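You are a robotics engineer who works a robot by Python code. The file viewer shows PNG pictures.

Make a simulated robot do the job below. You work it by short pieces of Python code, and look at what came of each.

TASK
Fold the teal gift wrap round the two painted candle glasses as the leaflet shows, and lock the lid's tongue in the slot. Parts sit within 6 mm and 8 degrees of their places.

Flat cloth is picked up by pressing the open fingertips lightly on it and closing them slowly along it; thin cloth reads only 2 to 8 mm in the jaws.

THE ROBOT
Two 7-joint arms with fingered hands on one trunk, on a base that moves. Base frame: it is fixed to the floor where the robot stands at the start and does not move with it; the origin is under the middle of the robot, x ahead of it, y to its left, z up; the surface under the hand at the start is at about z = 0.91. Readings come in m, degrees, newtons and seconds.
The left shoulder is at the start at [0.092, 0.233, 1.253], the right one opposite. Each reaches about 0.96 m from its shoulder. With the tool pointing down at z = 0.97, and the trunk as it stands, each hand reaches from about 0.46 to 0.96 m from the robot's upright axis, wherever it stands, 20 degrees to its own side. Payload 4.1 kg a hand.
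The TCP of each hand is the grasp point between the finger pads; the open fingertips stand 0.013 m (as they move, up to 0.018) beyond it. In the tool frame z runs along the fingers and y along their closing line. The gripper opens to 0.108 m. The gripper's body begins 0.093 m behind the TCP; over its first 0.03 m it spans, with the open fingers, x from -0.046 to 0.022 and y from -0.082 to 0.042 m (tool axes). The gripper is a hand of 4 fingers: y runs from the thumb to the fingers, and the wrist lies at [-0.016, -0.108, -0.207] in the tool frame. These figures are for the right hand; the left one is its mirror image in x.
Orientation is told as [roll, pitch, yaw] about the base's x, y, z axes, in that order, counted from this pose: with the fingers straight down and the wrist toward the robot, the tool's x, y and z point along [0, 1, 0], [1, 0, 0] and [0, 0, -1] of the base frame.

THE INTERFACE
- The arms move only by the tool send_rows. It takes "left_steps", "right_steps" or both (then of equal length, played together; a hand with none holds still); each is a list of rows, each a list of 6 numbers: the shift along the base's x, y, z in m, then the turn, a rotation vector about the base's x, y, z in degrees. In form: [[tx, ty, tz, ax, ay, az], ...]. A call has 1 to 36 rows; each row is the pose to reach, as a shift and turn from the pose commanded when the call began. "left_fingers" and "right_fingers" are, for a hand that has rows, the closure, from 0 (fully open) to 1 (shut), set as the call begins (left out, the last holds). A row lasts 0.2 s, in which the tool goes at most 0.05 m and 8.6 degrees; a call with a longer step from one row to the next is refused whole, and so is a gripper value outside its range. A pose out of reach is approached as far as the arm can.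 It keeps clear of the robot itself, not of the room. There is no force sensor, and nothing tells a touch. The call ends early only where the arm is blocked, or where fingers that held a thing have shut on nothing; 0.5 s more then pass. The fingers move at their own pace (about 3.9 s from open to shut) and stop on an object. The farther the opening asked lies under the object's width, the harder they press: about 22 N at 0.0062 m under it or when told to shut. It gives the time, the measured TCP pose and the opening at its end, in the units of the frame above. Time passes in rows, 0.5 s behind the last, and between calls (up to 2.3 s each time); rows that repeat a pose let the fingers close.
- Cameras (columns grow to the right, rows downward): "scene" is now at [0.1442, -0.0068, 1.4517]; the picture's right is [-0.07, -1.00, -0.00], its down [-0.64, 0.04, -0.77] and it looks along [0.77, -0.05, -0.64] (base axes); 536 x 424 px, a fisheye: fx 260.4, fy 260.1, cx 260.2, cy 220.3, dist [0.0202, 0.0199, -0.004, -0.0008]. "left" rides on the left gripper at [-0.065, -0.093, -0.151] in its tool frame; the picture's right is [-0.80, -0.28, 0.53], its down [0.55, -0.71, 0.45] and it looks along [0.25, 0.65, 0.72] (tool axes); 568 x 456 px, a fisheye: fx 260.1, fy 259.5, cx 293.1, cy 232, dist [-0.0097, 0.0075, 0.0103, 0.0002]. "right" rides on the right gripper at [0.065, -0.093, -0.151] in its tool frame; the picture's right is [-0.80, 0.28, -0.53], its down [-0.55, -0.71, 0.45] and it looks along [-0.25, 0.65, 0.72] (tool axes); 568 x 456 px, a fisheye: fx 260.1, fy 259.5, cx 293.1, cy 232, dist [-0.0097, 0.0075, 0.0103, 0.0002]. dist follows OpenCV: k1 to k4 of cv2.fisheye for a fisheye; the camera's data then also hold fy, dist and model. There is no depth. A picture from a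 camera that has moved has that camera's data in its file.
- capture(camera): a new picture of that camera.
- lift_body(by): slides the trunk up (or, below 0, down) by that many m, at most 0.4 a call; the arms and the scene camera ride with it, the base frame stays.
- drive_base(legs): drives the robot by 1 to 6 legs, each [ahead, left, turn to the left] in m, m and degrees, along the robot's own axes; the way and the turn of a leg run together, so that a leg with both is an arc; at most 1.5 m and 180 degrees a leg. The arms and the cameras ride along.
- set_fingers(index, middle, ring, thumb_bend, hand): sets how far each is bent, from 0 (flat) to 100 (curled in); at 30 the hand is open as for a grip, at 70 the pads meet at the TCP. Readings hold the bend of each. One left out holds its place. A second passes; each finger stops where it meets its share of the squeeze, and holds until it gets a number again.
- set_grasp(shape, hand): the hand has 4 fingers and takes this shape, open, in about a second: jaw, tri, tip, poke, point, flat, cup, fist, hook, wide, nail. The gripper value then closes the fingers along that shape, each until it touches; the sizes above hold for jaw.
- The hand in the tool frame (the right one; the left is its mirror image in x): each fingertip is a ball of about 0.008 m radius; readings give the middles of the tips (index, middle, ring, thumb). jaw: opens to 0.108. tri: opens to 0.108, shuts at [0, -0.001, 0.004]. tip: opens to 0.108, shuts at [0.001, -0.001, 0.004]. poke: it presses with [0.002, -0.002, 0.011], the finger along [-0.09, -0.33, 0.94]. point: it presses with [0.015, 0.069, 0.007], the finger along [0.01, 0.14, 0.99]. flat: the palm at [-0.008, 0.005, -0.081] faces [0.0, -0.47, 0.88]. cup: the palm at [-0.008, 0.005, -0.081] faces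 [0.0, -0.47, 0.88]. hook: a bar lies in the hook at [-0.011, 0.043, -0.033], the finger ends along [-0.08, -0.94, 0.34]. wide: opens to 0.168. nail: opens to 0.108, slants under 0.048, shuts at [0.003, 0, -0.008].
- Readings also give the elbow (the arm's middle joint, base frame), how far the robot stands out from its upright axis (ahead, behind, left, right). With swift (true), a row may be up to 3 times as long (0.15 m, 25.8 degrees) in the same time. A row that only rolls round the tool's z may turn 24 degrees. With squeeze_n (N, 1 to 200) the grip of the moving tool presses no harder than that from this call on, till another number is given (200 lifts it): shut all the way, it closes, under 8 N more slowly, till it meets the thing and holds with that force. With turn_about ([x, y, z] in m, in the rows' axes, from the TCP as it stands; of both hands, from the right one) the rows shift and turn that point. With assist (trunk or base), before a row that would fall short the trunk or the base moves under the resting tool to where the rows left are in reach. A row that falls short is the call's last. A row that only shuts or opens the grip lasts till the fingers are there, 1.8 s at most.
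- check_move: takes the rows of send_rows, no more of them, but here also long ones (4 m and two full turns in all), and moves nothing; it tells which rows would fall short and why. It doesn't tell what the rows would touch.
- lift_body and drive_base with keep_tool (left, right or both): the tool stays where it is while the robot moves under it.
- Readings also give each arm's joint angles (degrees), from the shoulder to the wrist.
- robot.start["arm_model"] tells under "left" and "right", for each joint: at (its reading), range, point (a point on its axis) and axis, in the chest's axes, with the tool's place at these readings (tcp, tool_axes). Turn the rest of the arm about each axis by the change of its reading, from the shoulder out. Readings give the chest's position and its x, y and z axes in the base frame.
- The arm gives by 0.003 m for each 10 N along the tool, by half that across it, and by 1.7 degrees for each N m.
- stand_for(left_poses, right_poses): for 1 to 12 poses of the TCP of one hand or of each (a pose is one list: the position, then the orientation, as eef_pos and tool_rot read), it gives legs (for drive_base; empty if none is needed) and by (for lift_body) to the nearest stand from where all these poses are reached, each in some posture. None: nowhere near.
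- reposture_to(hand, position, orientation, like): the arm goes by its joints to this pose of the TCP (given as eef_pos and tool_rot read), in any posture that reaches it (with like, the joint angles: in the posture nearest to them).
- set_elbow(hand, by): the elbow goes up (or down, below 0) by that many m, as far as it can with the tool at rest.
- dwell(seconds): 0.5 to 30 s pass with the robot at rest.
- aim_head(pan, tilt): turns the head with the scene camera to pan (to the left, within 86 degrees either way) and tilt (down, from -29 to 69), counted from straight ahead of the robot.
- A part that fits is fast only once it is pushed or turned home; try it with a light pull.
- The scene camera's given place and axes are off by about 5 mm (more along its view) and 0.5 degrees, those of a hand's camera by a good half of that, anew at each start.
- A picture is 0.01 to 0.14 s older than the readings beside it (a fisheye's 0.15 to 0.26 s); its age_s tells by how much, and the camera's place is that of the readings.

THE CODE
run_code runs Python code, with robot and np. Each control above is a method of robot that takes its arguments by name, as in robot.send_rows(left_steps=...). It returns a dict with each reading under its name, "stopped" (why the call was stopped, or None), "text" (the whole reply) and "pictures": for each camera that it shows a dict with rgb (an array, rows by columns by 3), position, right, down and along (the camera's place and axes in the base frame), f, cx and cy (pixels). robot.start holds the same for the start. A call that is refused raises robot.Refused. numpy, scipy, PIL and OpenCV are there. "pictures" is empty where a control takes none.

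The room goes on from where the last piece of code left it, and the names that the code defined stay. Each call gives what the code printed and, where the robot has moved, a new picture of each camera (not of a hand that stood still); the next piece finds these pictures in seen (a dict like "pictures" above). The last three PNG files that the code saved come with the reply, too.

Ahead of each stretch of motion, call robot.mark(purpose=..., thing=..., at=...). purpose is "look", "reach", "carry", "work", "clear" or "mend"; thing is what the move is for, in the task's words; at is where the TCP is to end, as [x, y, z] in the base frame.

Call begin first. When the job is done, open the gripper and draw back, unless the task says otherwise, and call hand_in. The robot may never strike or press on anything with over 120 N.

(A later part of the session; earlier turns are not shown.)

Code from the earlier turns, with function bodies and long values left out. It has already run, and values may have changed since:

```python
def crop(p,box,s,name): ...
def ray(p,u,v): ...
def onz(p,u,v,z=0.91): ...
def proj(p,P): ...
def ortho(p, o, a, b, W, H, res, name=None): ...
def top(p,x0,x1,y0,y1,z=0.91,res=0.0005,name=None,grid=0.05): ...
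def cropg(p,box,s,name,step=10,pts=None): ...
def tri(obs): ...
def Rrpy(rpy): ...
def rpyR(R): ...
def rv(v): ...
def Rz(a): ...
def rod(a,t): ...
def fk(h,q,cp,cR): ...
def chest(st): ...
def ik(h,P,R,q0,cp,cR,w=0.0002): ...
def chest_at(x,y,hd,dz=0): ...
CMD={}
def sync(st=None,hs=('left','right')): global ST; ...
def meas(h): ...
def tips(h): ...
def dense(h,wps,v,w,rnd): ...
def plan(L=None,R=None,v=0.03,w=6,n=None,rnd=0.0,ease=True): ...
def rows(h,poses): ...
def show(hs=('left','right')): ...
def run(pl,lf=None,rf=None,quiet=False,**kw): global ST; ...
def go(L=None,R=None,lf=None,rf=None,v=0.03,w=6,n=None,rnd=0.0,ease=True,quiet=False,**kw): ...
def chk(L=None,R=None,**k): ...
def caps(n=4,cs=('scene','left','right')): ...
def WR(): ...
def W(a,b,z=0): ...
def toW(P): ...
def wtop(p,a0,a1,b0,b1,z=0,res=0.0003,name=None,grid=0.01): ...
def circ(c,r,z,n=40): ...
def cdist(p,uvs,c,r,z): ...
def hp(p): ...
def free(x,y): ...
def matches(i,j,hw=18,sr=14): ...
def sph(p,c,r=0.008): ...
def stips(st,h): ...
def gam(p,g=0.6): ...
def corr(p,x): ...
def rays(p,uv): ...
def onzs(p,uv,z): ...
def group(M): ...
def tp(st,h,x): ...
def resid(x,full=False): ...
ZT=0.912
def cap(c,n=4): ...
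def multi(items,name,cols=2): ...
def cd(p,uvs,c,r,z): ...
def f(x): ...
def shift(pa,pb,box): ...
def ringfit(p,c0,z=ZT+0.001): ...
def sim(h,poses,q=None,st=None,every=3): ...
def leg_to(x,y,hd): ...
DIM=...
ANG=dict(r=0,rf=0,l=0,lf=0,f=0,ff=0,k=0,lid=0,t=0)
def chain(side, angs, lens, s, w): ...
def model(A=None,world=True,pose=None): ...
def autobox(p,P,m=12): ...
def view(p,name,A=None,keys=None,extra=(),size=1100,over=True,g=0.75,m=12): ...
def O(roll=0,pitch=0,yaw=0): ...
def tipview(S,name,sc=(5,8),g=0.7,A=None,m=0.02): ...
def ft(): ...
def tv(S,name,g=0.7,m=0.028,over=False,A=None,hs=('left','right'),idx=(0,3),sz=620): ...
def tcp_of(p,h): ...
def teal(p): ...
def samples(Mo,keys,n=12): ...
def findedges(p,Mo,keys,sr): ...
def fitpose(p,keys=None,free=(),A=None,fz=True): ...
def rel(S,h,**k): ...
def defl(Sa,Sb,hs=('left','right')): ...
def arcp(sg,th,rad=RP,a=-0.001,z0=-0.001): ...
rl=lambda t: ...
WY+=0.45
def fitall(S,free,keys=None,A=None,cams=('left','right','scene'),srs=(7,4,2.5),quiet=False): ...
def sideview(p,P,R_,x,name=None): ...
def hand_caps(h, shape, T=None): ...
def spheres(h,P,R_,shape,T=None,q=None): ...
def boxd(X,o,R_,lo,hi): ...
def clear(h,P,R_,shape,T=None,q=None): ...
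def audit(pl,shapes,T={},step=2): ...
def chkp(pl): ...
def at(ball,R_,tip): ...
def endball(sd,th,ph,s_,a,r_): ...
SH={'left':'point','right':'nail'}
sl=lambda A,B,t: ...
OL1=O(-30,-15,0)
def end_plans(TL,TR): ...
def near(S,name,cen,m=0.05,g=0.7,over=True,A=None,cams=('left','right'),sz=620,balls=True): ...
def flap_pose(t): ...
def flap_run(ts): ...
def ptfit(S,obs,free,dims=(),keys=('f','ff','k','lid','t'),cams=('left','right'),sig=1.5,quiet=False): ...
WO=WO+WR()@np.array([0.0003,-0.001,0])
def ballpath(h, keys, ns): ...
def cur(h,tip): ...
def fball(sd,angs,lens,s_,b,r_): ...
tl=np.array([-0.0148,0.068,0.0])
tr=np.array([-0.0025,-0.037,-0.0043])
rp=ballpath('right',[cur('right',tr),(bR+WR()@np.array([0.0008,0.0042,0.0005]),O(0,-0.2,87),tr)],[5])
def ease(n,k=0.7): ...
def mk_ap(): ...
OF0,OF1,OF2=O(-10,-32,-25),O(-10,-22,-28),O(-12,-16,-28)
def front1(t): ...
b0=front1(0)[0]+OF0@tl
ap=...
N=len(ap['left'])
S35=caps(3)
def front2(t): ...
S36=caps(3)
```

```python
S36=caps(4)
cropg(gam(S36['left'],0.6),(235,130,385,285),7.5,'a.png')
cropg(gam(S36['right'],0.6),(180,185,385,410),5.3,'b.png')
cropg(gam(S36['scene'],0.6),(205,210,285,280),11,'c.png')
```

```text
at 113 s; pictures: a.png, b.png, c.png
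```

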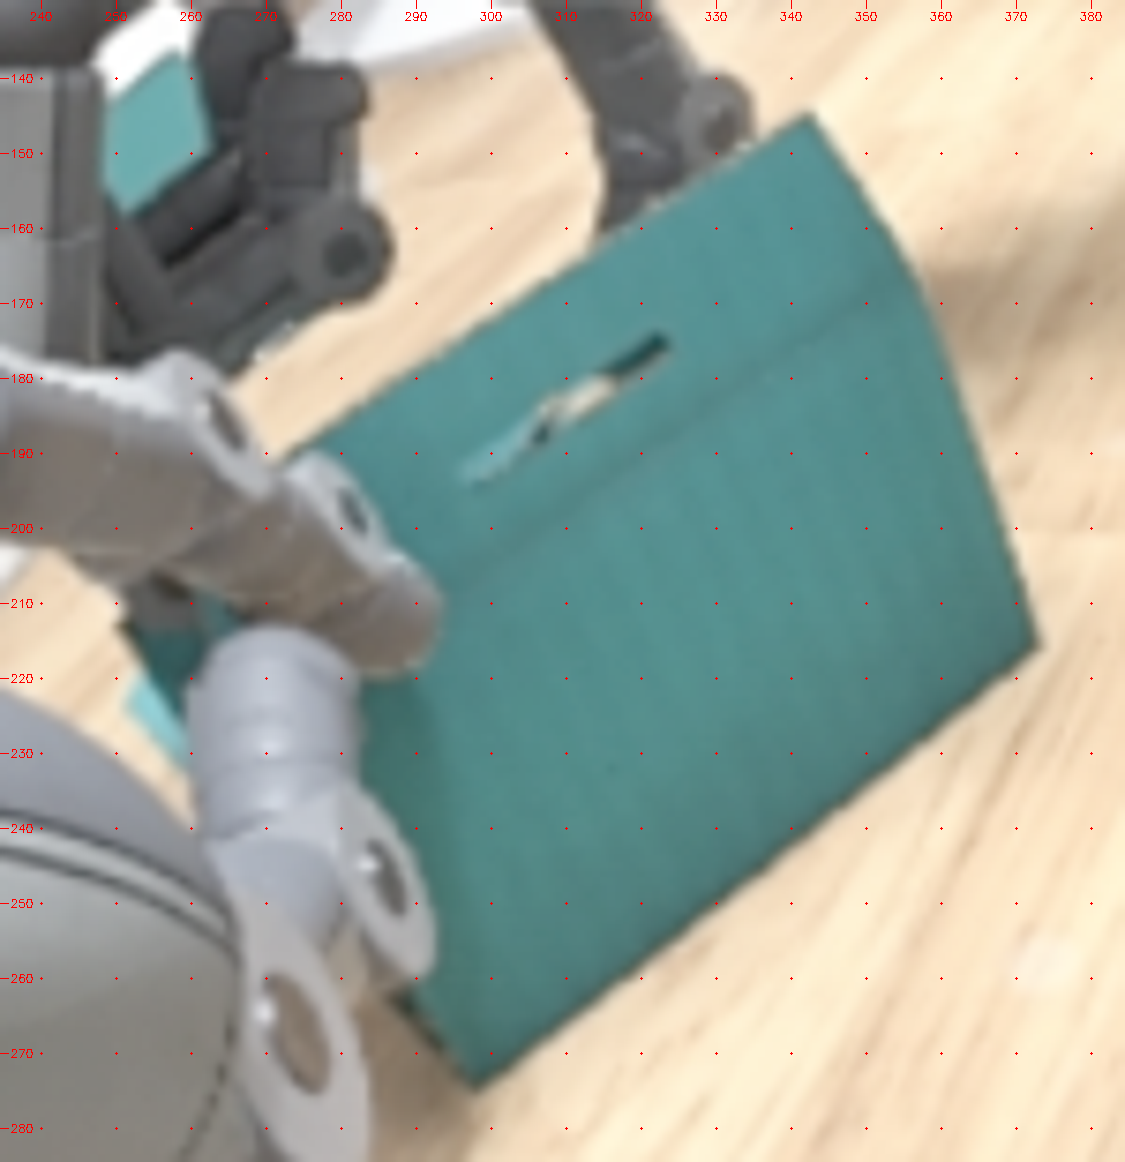

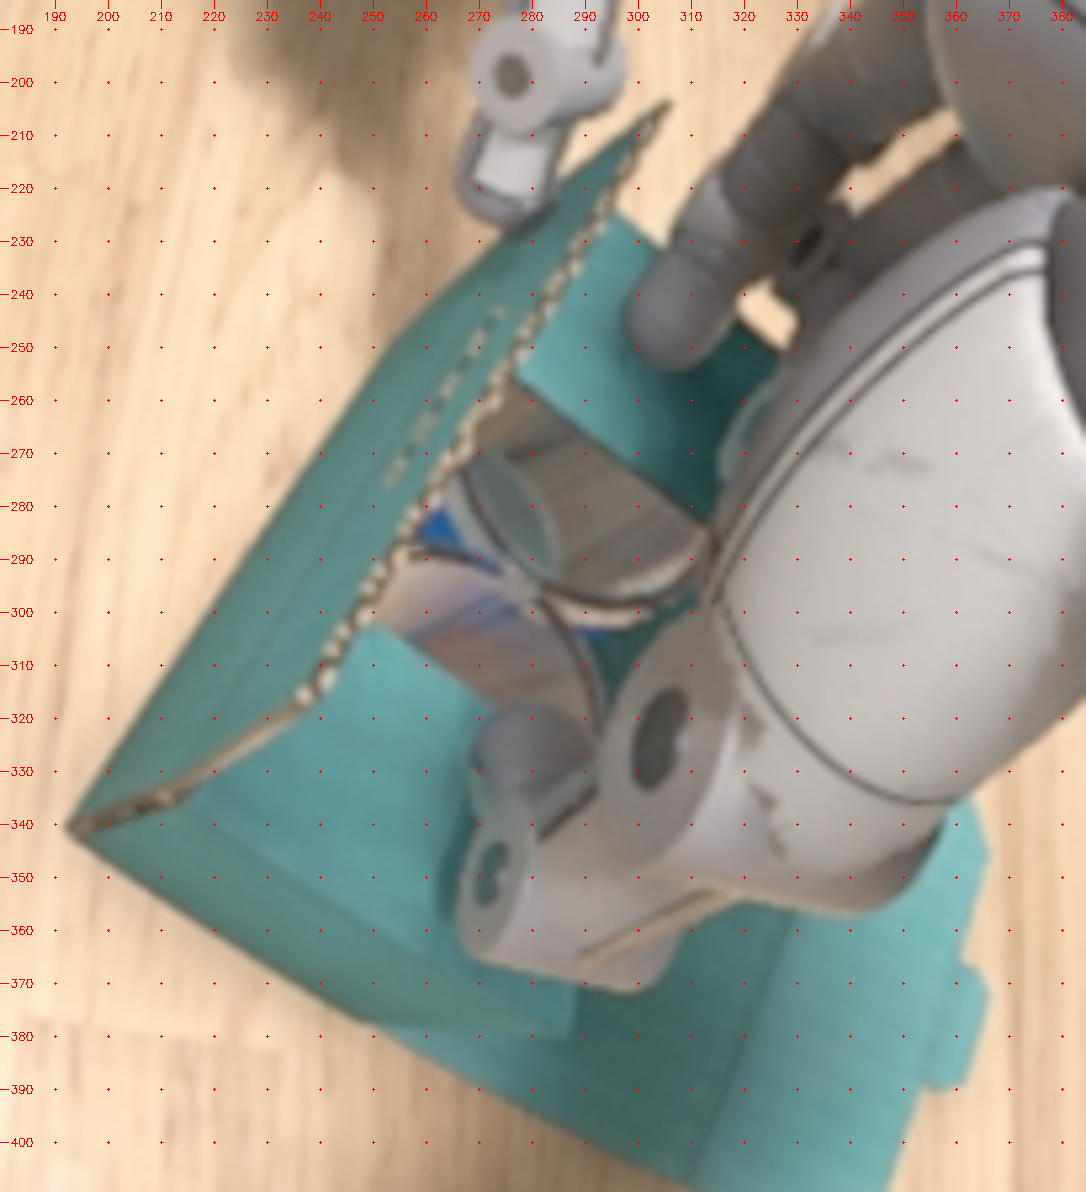

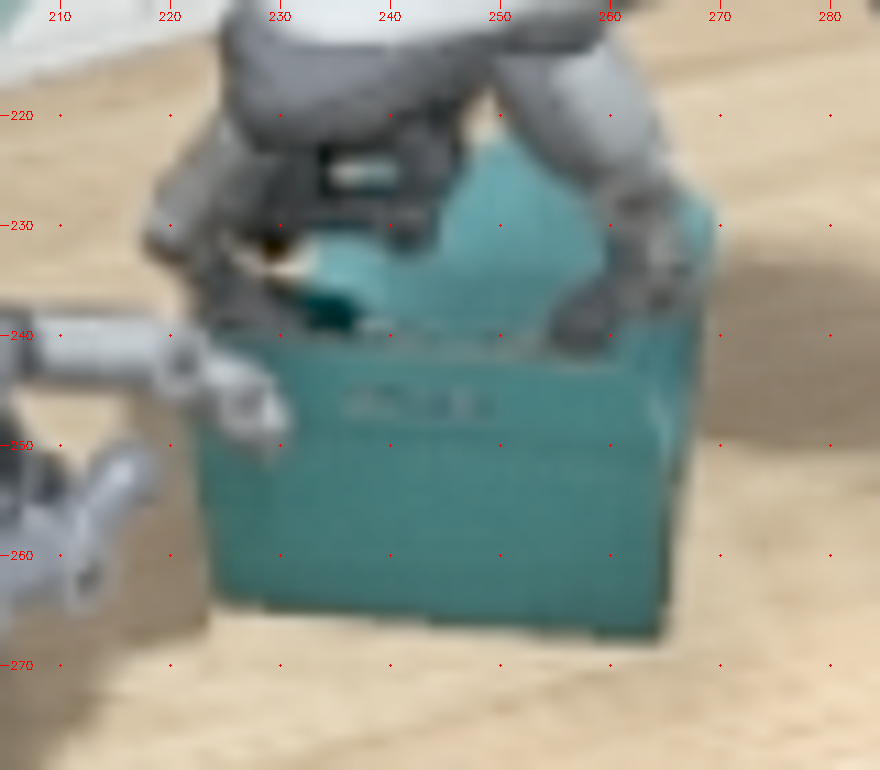

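```python
obs=[('left','f',0,(298,275)),('left','f',3,(373,216)),('left','ff',2,(342.3,144.5)),('left','ff',3,(356.3,166.5)),('left','slot',2,(322.5,173.5)),('left','slot',0,(297.5,195.5)),
('right','ff',1,(306,203.5)),('right','ff',2,(237.5,316.5)),('right','f',3,(192.5,340.5)),('right','ff',3,(212.5,334.5)),('right','rf',0,(287,380.5)),('right','lf',1,(313.5,284.5)),('right','lid',2,(366.5,345.5)),('right','t',5,(353,390)),('right','t',0,(360.5,365.5)),('right','f',0,(253,250)),
('scene','f',0,(223.7,264.5)),('scene','f',3,(264.8,268))]
res,pose,_=ptfit(S36,obs,('l','r','f','ff'),dims=('F','FF','A'),keys=(),cams=('left','right','scene')); ANG.update(res)
def adopt(pose):
    global WO,WY
    WO=WO+WR()@np.array([pose[0],pose[1],0])/1000; WY+=pose[3]
adopt(pose); ANG.update(rf=186-ANG['r'],lf=185-ANG['l']); ft()
near(S36,'b.png',W(0,0,0.05),m=0.08)
```

```text
{'l': 89.3, 'r': 88.3, 'f': 86.5, 'ff': 1.7} {'F': np.float64(3.1), 'FF': np.float64(-1.3), 'A': np.float64(0.0)} pose [13.4  1.5 -0.2 -9.6] cam [ 0.8 -0.7 -5.8 -0.1 -0.4  0.5 -0.4  1.2 -0.2] res [ 0.3  0.3 -0.7  0.8  3.9  2.1  1.3  0.3  1.9  1.9  1.9  1.7 -4.1 -7.4
 -9.3 -6.2 -0.1  0.1 -2.4 -7.9 -0.5 -0.2  6.3  0.8 -0.4 -0.1  0.5 -1.5
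  0.1 -0.4  1.1 -1.1  0.4 -0.1  0.  -0.1]
left tcp [-94.6  71.6  53.8] tool [[-15.5, 66.0, -0.3], [-11.2, 33.1, -29.3]] W [[-40.0, 37.7, 75.5], [-74.2, 59.6, 92.8]]
right tcp [-1.8  4.3 69.2] tool [[0.2, 35.3, -2.6], [-3.3, -36.1, -4.3]] W [[-6.0, 39.4, 72.0], [5.6, -31.2, 73.3]]
at 113 s; pictures: b.png
```

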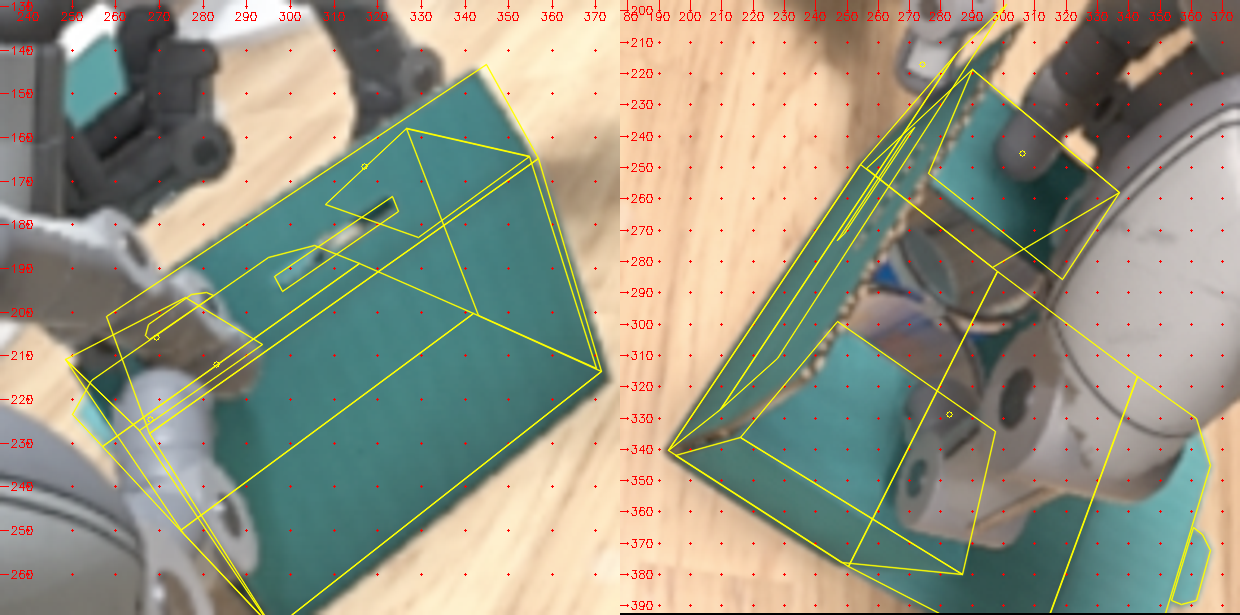

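```python
ANG.update(f=90,ff=12)
for _ in range(3):
    res,pose,_c=ptfit(S36,obs,('l','r','f','ff'),dims=('F','FF','A'),keys=(),cams=('left','right','scene')); ANG.update(res); adopt(pose); ANG.update(rf=186-ANG['r'],lf=185-ANG['l'])
ft(); print(WO,WY)
near(S36,'b.png',W(0,0,0.05),m=0.08)
```

```text
{'l': 88.1, 'r': 88.6, 'f': 89.5, 'ff': 4.5} {'F': np.float64(0.8), 'FF': np.float64(0.4), 'A': np.float64(0.9)} pose [-0.2  0.3 -0.3  0.2] cam [-0.8 -0.2 -2.3  0.9 -0.7 -1.1 -0.1  1.   0.2] res [-0.1 -0.  -0.2 -0.5  0.3 -0.4  0.  -0.6 -0.2  0.8  0.1  0.5  0.3 -0.2
 -0.6  2.2 -0.6  0.3  0.8 -3.4 -0.6 -0.2  5.4  0.7 -0.6  0.3  0.4 -1.4
 -0.1 -0.   0.1 -0.6  0.3  0.  -0.  -0. ]
{'l': 87.9, 'r': 88.6, 'f': 89.5, 'ff': 4.5} {'F': np.float64(0.8), 'FF': np.float64(0.4), 'A': np.float64(0.9)} pose [-0.   0.  -0.3  0. ] cam [-0.8 -0.2 -2.3  0.9 -0.7 -1.1 -0.1  1.   0.2] res [-0.1 -0.  -0.2 -0.5  0.3 -0.4  0.  -0.6 -0.2  0.8  0.1  0.5  0.3 -0.2
 -0.6  2.2 -0.6  0.3  0.8 -3.3 -0.6 -0.2  5.   0.7 -0.6  0.3  0.4 -1.4
 -0.1 -0.   0.1 -0.6  0.3  0.  -0.  -0. ]
{'l': 87.9, 'r': 88.6, 'f': 89.5, 'ff': 4.5} {'F': np.float64(0.8), 'FF': np.float64(0.4), 'A': np.float64(0.9)} pose [-0.  -0.  -0.3  0. ] cam [-0.8 -0.2 -2.3  0.9 -0.7 -1.1 -0.1  1.   0.2] res [-0.1 -0.  -0.2 -0.5  0.3 -0.4  0.  -0.6 -0.2  0.8  0.1  0.5  0.3 -0.2
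 -0.6  2.2 -0.6  0.4  0.8 -3.3 -0.6 -0.2  5.   0.7 -0.6  0.3  0.4 -1.4
 -0.1 -0.   0.1 -0.6  0.3  0.  -0.  -0. ]
left tcp [-94.1  71.6  53.8] tool [[-15.5, 66.0, -0.3], [-11.2, 33.1, -29.3]] W [[-39.7, 37.5, 75.5], [-73.8, 59.5, 92.8]]
right tcp [-1.5  4.1 69.2] tool [[0.2, 35.3, -2.6], [-3.3, -36.1, -4.3]] W [[-5.7, 39.1, 72.0], [5.7, -31.5, 73.3]]
[0.6933 0.3439 0.912 ] -33.48021521687062
at 113 s; pictures: b.png
```

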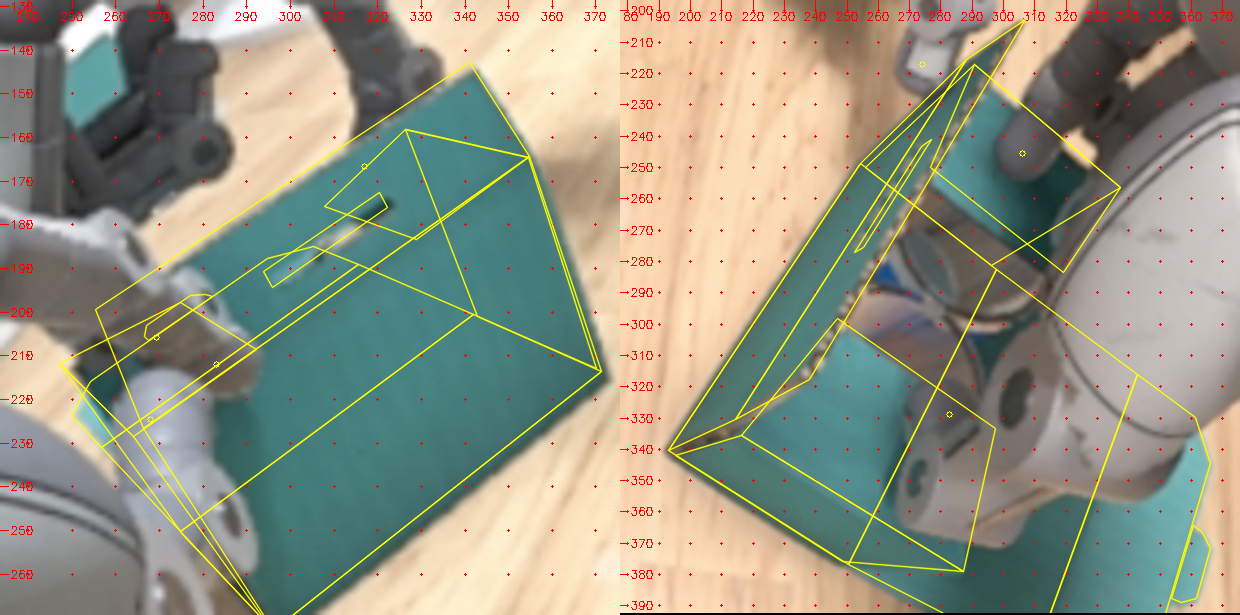

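```python
tl=np.array([-0.0148,0.0678,0.0])
OE0=O(-8,-28,-18); OE1=O(-10,-17,-20)
robot.mark(purpose='mend',thing='front wall of the gift wrap',at=list(map(float,at(W(-0.085,0.04,0.1),OE0,tl)[0])))
pL=plan(L=[at(fball('f',[75,2],[DIM['F']],0.013,0.039,0.0075),sl(CMD['left'][1],OE0,0.4),tl),at(fball('f',[55,0],[DIM['F']],0.022,0.04,0.008),OE0,tl),at(W(-0.092,0.04,0.098),OE0,tl)],v=0.009,rnd=0.8)['left']
pR=ballpath('right',[cur('right',tr),(W(0.0115,-0.0325,0.0728),O(0,-0.2,87),tr)],[6])
pl={'left':pL+pL[-1:]*3,'right':[CMD['right']]*(len(pL)-4)+pR+pR[-1:]}
audit(pl,SH)
if chkp(pl):
    run(pl); ft(); S37=caps(3); ANG.update(f=61,ff=0,l=92,lf=93)
    near(S37,'a.png',W(-0.02,0,0.05),m=0.09)
```

```text
{'l:mw': (55, 'wrist', 0), 'l:glass': (20, 'i_tip', 0), 'r:glass': (8, 'i_tip', 0), 'hands': (23, 'i_tip', 'i_tip', 0)}
left q end [  17.   46.  -19.  136. -143.   58. -150.] max err 0.0
right q end [ 110.   38. -134.   93.   15.   18.   87.] max err 0.0
['every row is in reach']
left [0.6134, 0.4838, 0.9775] [-8.2, -28.1, -51.2] err [-0.1  0.6  1.1] w 0.0 [28.0, 99.0, 100.0, 99.0] q [16.3, 46.6, -19.0, 135.8, -143.4, 57.0, -149.9] elb [0.5033, 0.9712, 0.9829]
right [0.707, 0.3436, 0.9819] [0.2, 0.0, 53.7] err [2.  1.9 1.3] w 0.0569 [52.0, 93.0, 95.0, 37.0] q [110.2, 37.0, -134.6, 92.7, 15.6, 18.1, 87.2] elb [0.4004, 0.1347, 1.3934]
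t 115.9 base [0.1197, 0.5897, -23.6] out [0.694, 0.289, 0.585, 0.377] chest [0.1217, 0.5901, 1.2321]
left tcp [-143.9   72.6   65.5] tool [[-14.3, 66.9, 0.4], [-11.2, 33.1, -29.3]] W [[-92.7, 41.4, 98.5], [-131.9, 61.5, 108.1]]
right tcp [11.5  7.3 69.9] tool [[0.3, 36.3, -4.3], [-3.0, -36.0, -5.6]] W [[13.0, 43.6, 74.2], [12.8, -28.8, 75.5]]
at 116 s; pictures: scene, right, left, a.png
```

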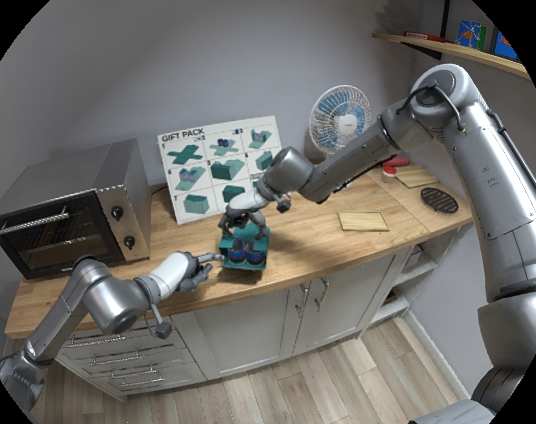

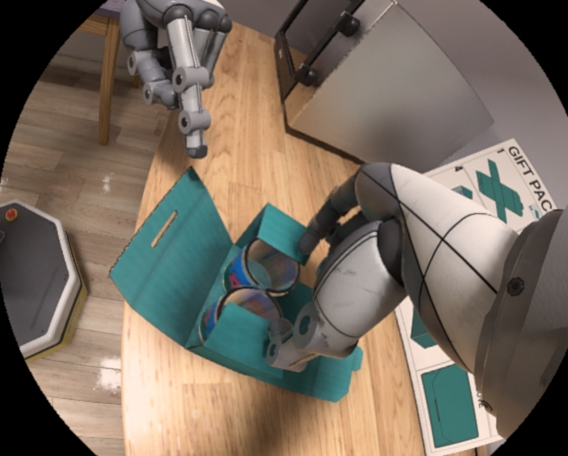

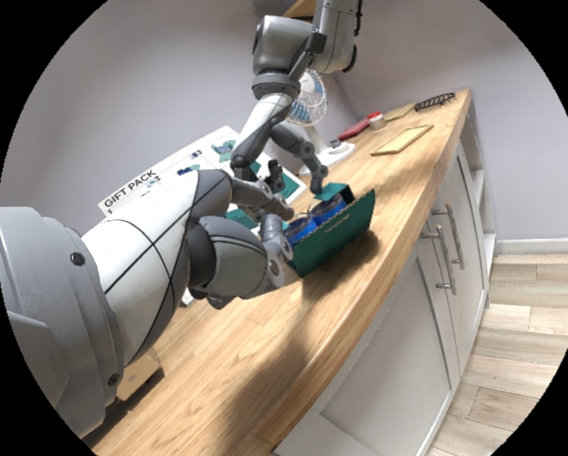

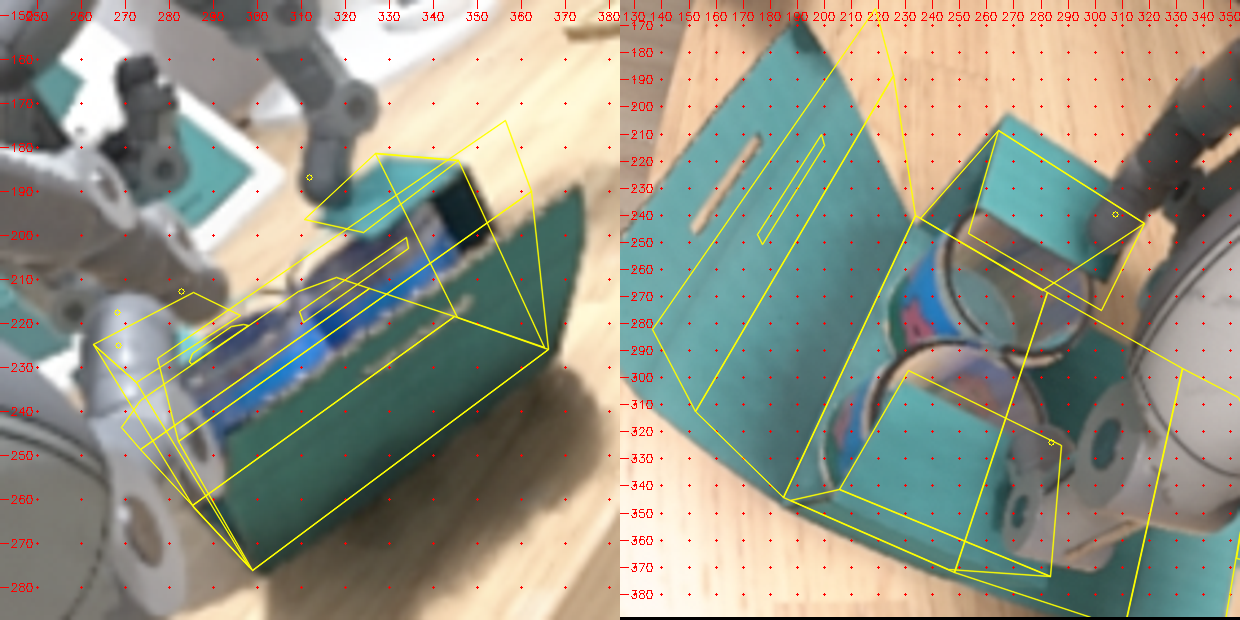

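```python
S37=caps(4)
cropg(gam(S37['left'],0.6),(255,160,385,290),8,'a.png')
cropg(gam(S37['right'],0.6),(100,120,375,410),4.2,'b.png')
```

```text
at 116 s; pictures: a.png, b.png
```

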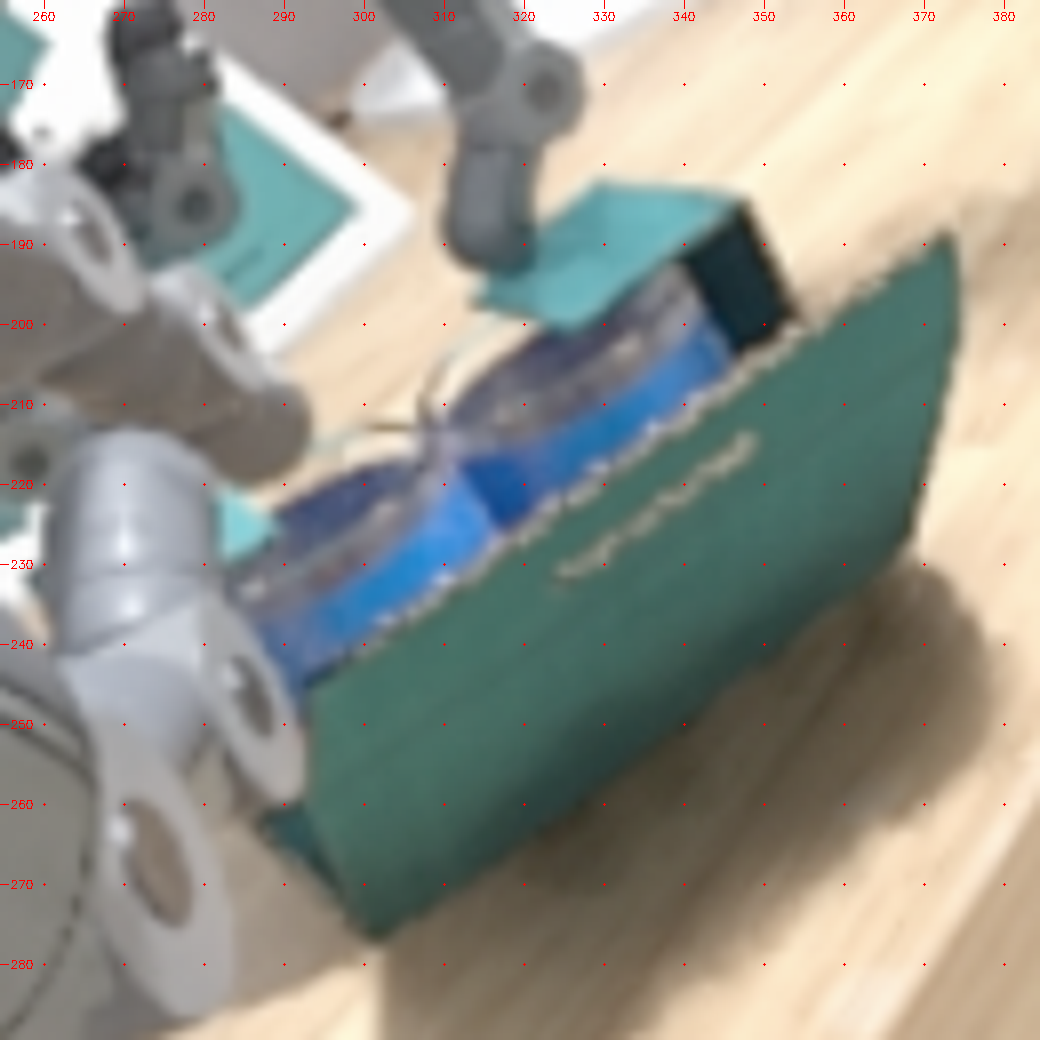

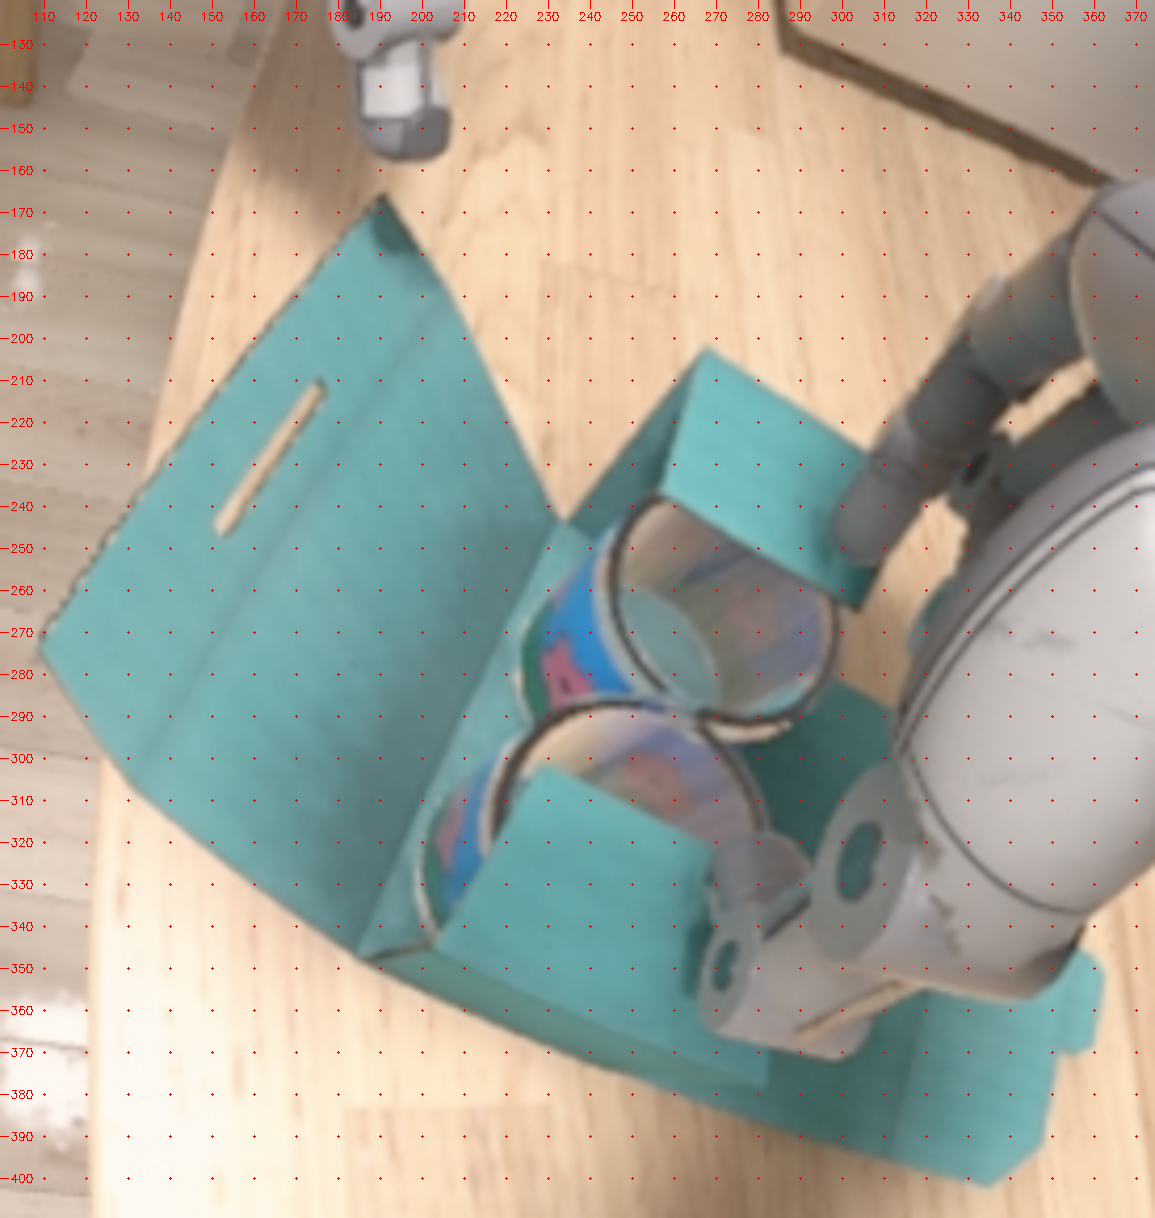

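```python
obs=[('left','f',0,(301,277)),('left','f',3,(368.5,228)),('left','ff',2,(373,187.5)),('left','ff',1,(292.7,244.5)),('left','rf',3,(347.5,185)),('left','rf',0,(329.5,182.5)),('left','rf',1,(312.5,197.5)),('left','rf',2,(326,201.5)),('left','lf',2,(289.5,226)),
('right','ff',1,(191,165.3)),('right','ff',2,(108.3,273.5)),('right','f',3,(185,347.5)),('right','ff',3,(131,307.5)),('right','ff',0,(206,189)),('right','f',0,(233.3,244)),('right','rf',0,(282,377.5)),('right','rf',3,(202.5,344.5)),('right','rf',2,(228,301)),('right','lf',1,(304.3,265.7)),('right','lf',3,(267.7,202)),('right','lf',2,(256.5,237)),('right','lid',4,(335,402.5)),('right','lid',3,(348,391)),('right','t',5,(351,370.5))]
ANG.update(f=46)
for i in range(3):
    res,pose,_c=ptfit(S37,obs,('l','lf','r','rf','f','ff'),dims=('F','FF','A','E','EF','K'),keys=(),quiet=i<2); ANG.update(res); adopt(pose)
ft(); print(WO,WY)
for h in('left','right'): print(h,(toW(tcp_of(S37[h],h)[0])*1000).round(1),(toW(CMD[h][0])*1000).round(1))
```

```text
{'l': 80.7, 'lf': 103.7, 'r': 88.6, 'rf': 98.3, 'f': 46.1, 'ff': 3.5} {'F': np.float64(1.6), 'FF': np.float64(0.2), 'A': np.float64(-1.4), 'E': np.float64(0.8), 'EF': np.float64(0.1), 'K': np.float64(3.2)} pose [ 0.  -0.  -0.4 -0. ] cam [ 0.2  0.4 -3.7 -0.2 -0.4 -1.8] res [-0.1  0.2 -1.  -0.7  0.3 -0.2 -0.3  0.6  0.2 -0.5 -0.7  0.1  0.3  0.4
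  0.4 -0.3  0.4 -0.1  0.7 -0.5 -0.7  1.3 -0.4 -0.  -0.2 -0.3  0.3  0.4
  0.1 -0.4 -1.1 -0.4  0.5  0.4  0.8  0.  -0.3 -0.3 -0.3 -0.2  0.5  0.1
  0.1 -0.2 -0.9  1.5  0.5 -0.6]
left tcp [-144.6   74.1   65.5] tool [[-14.3, 66.9, 0.4], [-11.2, 33.1, -29.3]] W [[-93.3, 43.1, 98.5], [-132.6, 63.0, 108.1]]
right tcp [11.1  9.6 69.9] tool [[0.3, 36.3, -4.3], [-3.0, -36.0, -5.6]] W [[12.4, 45.8, 74.2], [12.5, -26.5, 75.5]]
[0.6925 0.3418 0.912 ] -33.76966224456692
left [-146.1   74.7   65.5] [-144.2   73.6   64.4]
right [11.7  7.6 67.1] [10.5  6.8 68.6]
at 116 s; pictures: none, as the robot has not moved
```

```python
DIM.update(A=0.0285,F=0.0684,K=0.0705,E=0.066,S0=0.0097,S1=0.0137)
OG0=O(-8,-28,-18); OG1=O(-10,-22,-19); OG2=O(-12,-16,-20)
def fr1(t): return at(fball('f',[42+47*t,3.5+8*t],[DIM['F']],0.0235+0.003*t,0.039+0.001*t,0.0082),sl(OG0,OG1,t),tl)
def fr2(ph):
    I=lambda v:np.interp(ph,[11.5,20,30,45,60,72,90],v)
    return at(fball('f',[I([89,90.5,91,91,91,91,90.5]),ph],[DIM['F']],I([26.5,25.7,24,19.5,13.5,9,6])/1000,I([40,40.5,41,43,45.5,47.5,48])/1000,I([8.2,8.4,8.6,8.3,7.5,6.7,6.0])/1000),sl(OG1,OG2,I([0,0.1,0.25,0.5,0.75,1,1])),tl)
pa=plan(L=[at(fball('f',[38,3.5],[DIM['F']],0.041,0.039,0.008),OG0,tl),at(fball('f',[38,3.5],[DIM['F']],0.026,0.039,0.008),OG0,tl),fr1(0)],v=0.008,rnd=0.6,ease=False)['left']
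pl={'left':pa+[fr1(t) for t in np.linspace(0,1,9)[1:]]+[fr2(p) for p in(20,28,35,39,40)]}
audit(pl,SH)
if chkp(pl):
    robot.mark(purpose='work',thing='front wall and slotted flap of the gift wrap',at=list(map(float,fr2(90)[0])))
    run(pl); ft(); S38=caps(3); ANG.update(f=90.5,ff=40)
    near(S38,'a.png',W(-0.01,0,0.05),m=0.08)
```

```text
{'l:counter': (44, 'curl', 8), 'l:counter2': (44, 'curl', 8), 'l:mw': (38, 'wrist', 20), 'l:glass': (27, 'i_tip', 20), 'hands': (20, 'i_tip', 'i_mid', 20)}
left q end [  30.   45.  -24.  119. -130.   60. -156.] max err 0.0
['every row is in reach']
left [0.6715, 0.4476, 0.9775] [-10.7, -19.8, -53.1] err [-1.3  0.1 -0.3] w 0.1038 [28.0, 99.0, 100.0, 99.0] q [29.6, 45.7, -23.8, 119.3, -130.2, 58.9, -155.9] elb [0.565, 0.9256, 1.0154]
t 120.6 base [0.1197, 0.5897, -23.6] out [0.694, 0.289, 0.57, 0.377] chest [0.1226, 0.5893, 1.2318]
left tcp [-76.2  76.3  65.5] tool [[-14.9, 67.2, 0.5], [-11.2, 33.1, -29.3]] W [[-22.2, 41.7, 90.4], [-58.5, 64.2, 105.8]]
right tcp [11.1  9.6 69.4] tool [[-0.4, 35.7, -2.9], [-2.8, -36.8, -4.1]] W [[13.0, 45.3, 72.3], [12.2, -27.3, 73.5]]
at 121 s; pictures: scene, left, a.png
```

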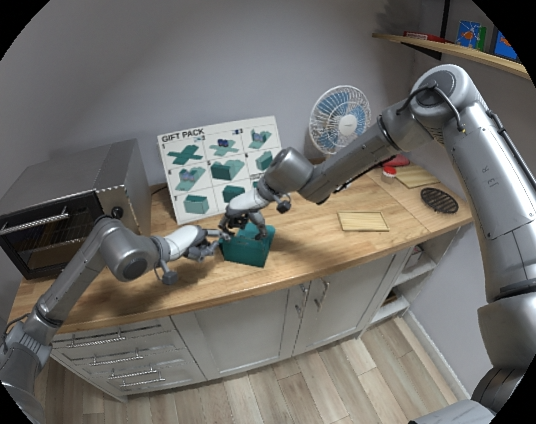

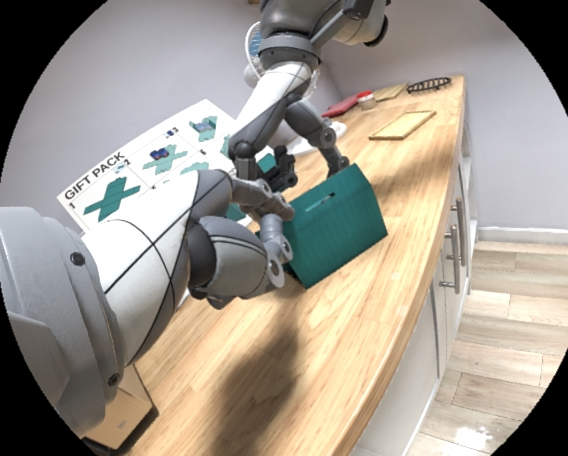

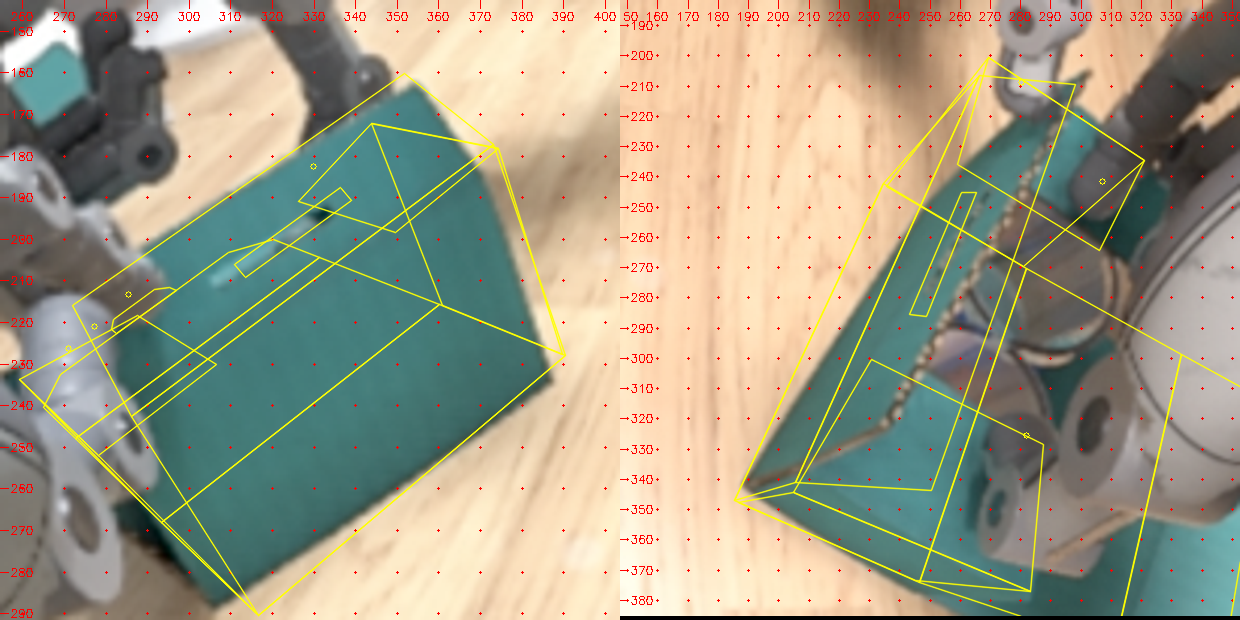

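```python
S38=caps(4)
cropg(gam(S38['left'],0.6),(255,150,395,300),7,'a.png')
cropg(gam(S38['right'],0.6),(180,185,400,430),4.8,'b.png')
cropg(gam(S38['scene'],0.6),(205,210,290,280),11,'c.png')
```

```text
at 121 s; pictures: a.png, b.png, c.png
```

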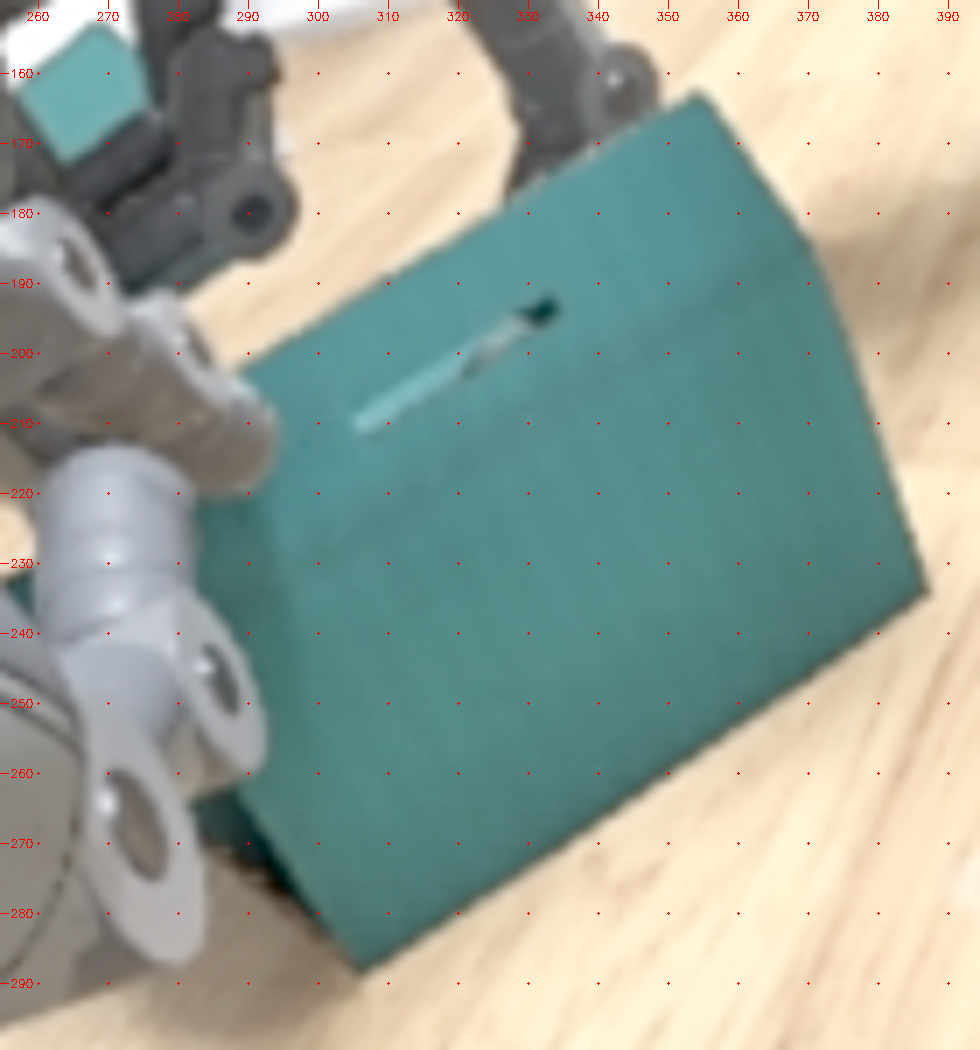

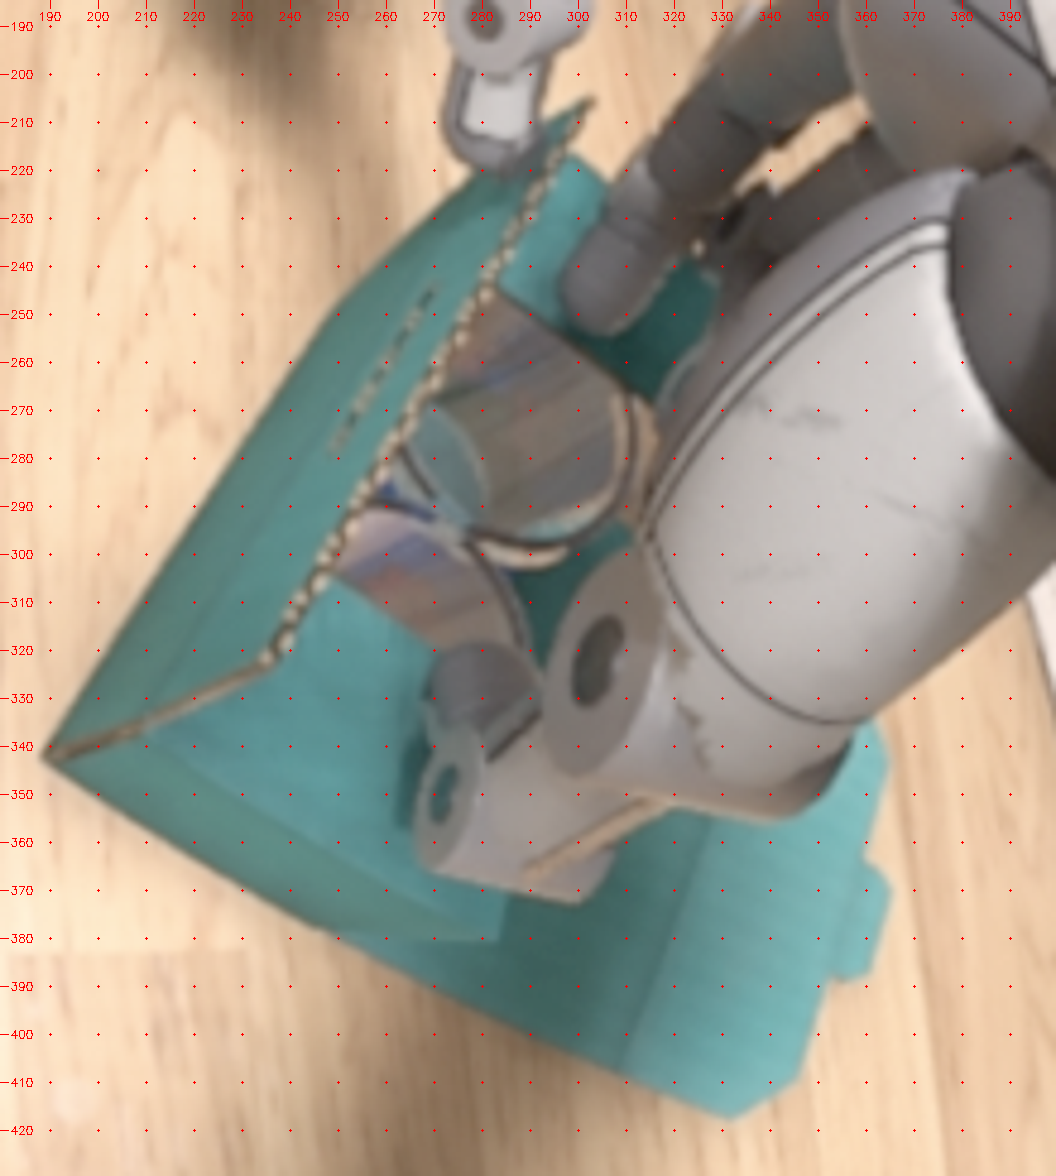

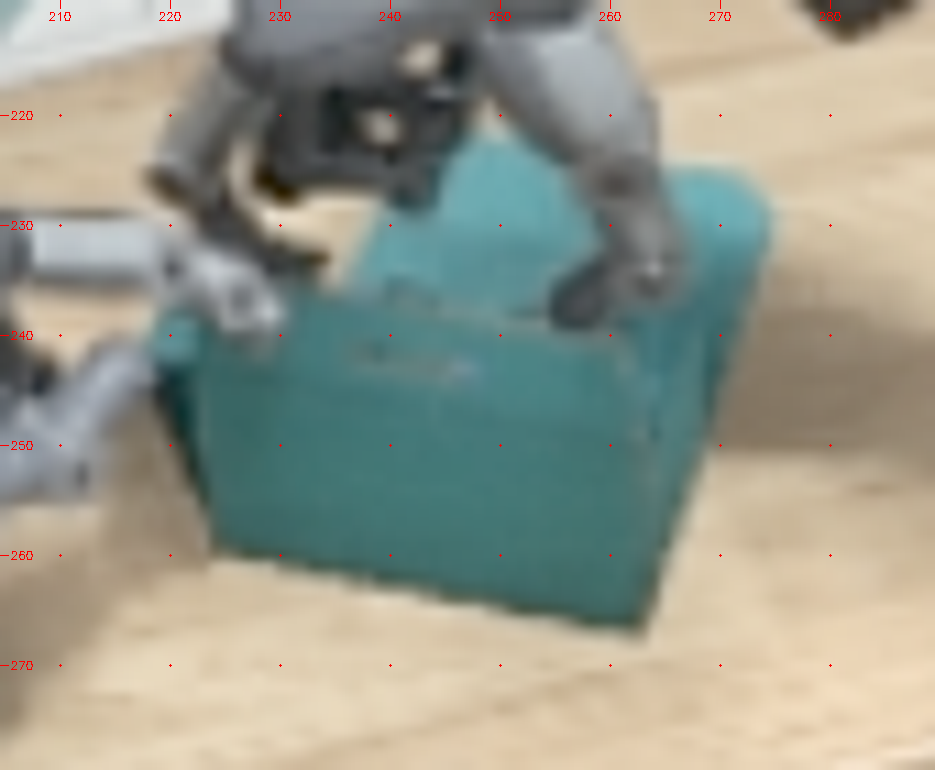

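```python
obs=[('left','f',0,(306,288.5)),('left','f',3,(387.3,234.3)),('left','ff',2,(354.7,162.3)),('left','ff',3,(370,184)),
('right','ff',1,(303,205)),('right','ff',2,(236,322)),('right','f',3,(189,342)),('right','ff',3,(209,334)),('right','rf',0,(283.5,380.5)),('right','lid',2,(364.5,343.5)),('right','lid',3,(345.5,409.5)),('right','lid',4,(332,417.5)),('right','t',5,(352,388.5)),('right','t',0,(359.5,363.5)),('right','f',0,(248.5,251)),
('scene','f',0,(223.9,260)),('scene','f',3,(263,267.3)),('scene','lf',3,(217.5,242))]
adopt([8,2,0,-9]); ANG.update(f=90,ff=10,l=76,lf=108)
for i in range(4):
    res,pose,_c=ptfit(S38,obs,('l','r','f','ff'),keys=(),cams=('left','right','scene'),quiet=i<3); ANG.update(res); adopt(pose); ANG.update(lf=183-ANG['l'])
ft(); print(WO,WY)
near(S38,'b.png',W(0,0,0.05),m=0.08)
for n,p in dict(mw=[0.815,0.59,ZT],leafL=[0.933,0.48,ZT],leafR=[0.905,0.068,ZT],robot=[0.12,0.59,ZT]).items(): print(n,toW(p))
print(model()['t'],model()['lid'])
```

```text
{'l': 79.2, 'r': 89.2, 'f': 89.1, 'ff': 9.6} {} pose [ 0.  -0.  -0.5 -0. ] cam [-0.6  0.4 -3.3  1.7 -1.4 -1.6 -0.9  0.9 -0.5] res [ 0.2  0.4 -0.5 -0.4  0.1 -0.3  0.   0.   1.4 -0.8 -1.   2.4  0.8  0.8
  0.1 -0.3 -0.6 -0.2  0.   0.2 -0.4 -0.2 -0.2  0.   0.1 -1.3 -0.4  0.2
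  1.9 -1.8  0.2 -0.4  0.1  0.2  0.  -0.1]
left tcp [-94.4  61.3  65.5] tool [[-14.9, 67.2, 0.5], [-11.2, 33.1, -29.3]] W [[-36.0, 34.7, 90.4], [-75.2, 51.8, 105.8]]
right tcp [ 1.4  7.7 69.4] tool [[-0.4, 35.7, -2.9], [-2.8, -36.8, -4.1]] W [[-1.6, 43.2, 72.3], [7.8, -28.7, 73.5]]
[0.7008 0.339  0.912 ] -41.903965950772154
mw [-0.0827  0.2631  0.    ]
leafL [0.0786 0.26   0.    ]
leafR [ 0.3329 -0.0653  0.    ]
robot [-0.5999 -0.2011  0.    ]
[[0.8197 0.2524 0.9128]
 [0.8234 0.2484 0.9128]
 [0.8256 0.2411 0.9128]
 [0.8116 0.2254 0.9128]
 [0.804  0.2269 0.9128]
 [0.7997 0.2301 0.9128]] [[0.8119 0.3145 0.9128]
 [0.8367 0.2923 0.9128]
 [0.8377 0.2725 0.9128]
 [0.7816 0.21   0.9128]
 [0.7619 0.2089 0.9128]
 [0.7371 0.2312 0.9128]]
at 121 s; pictures: b.png
```

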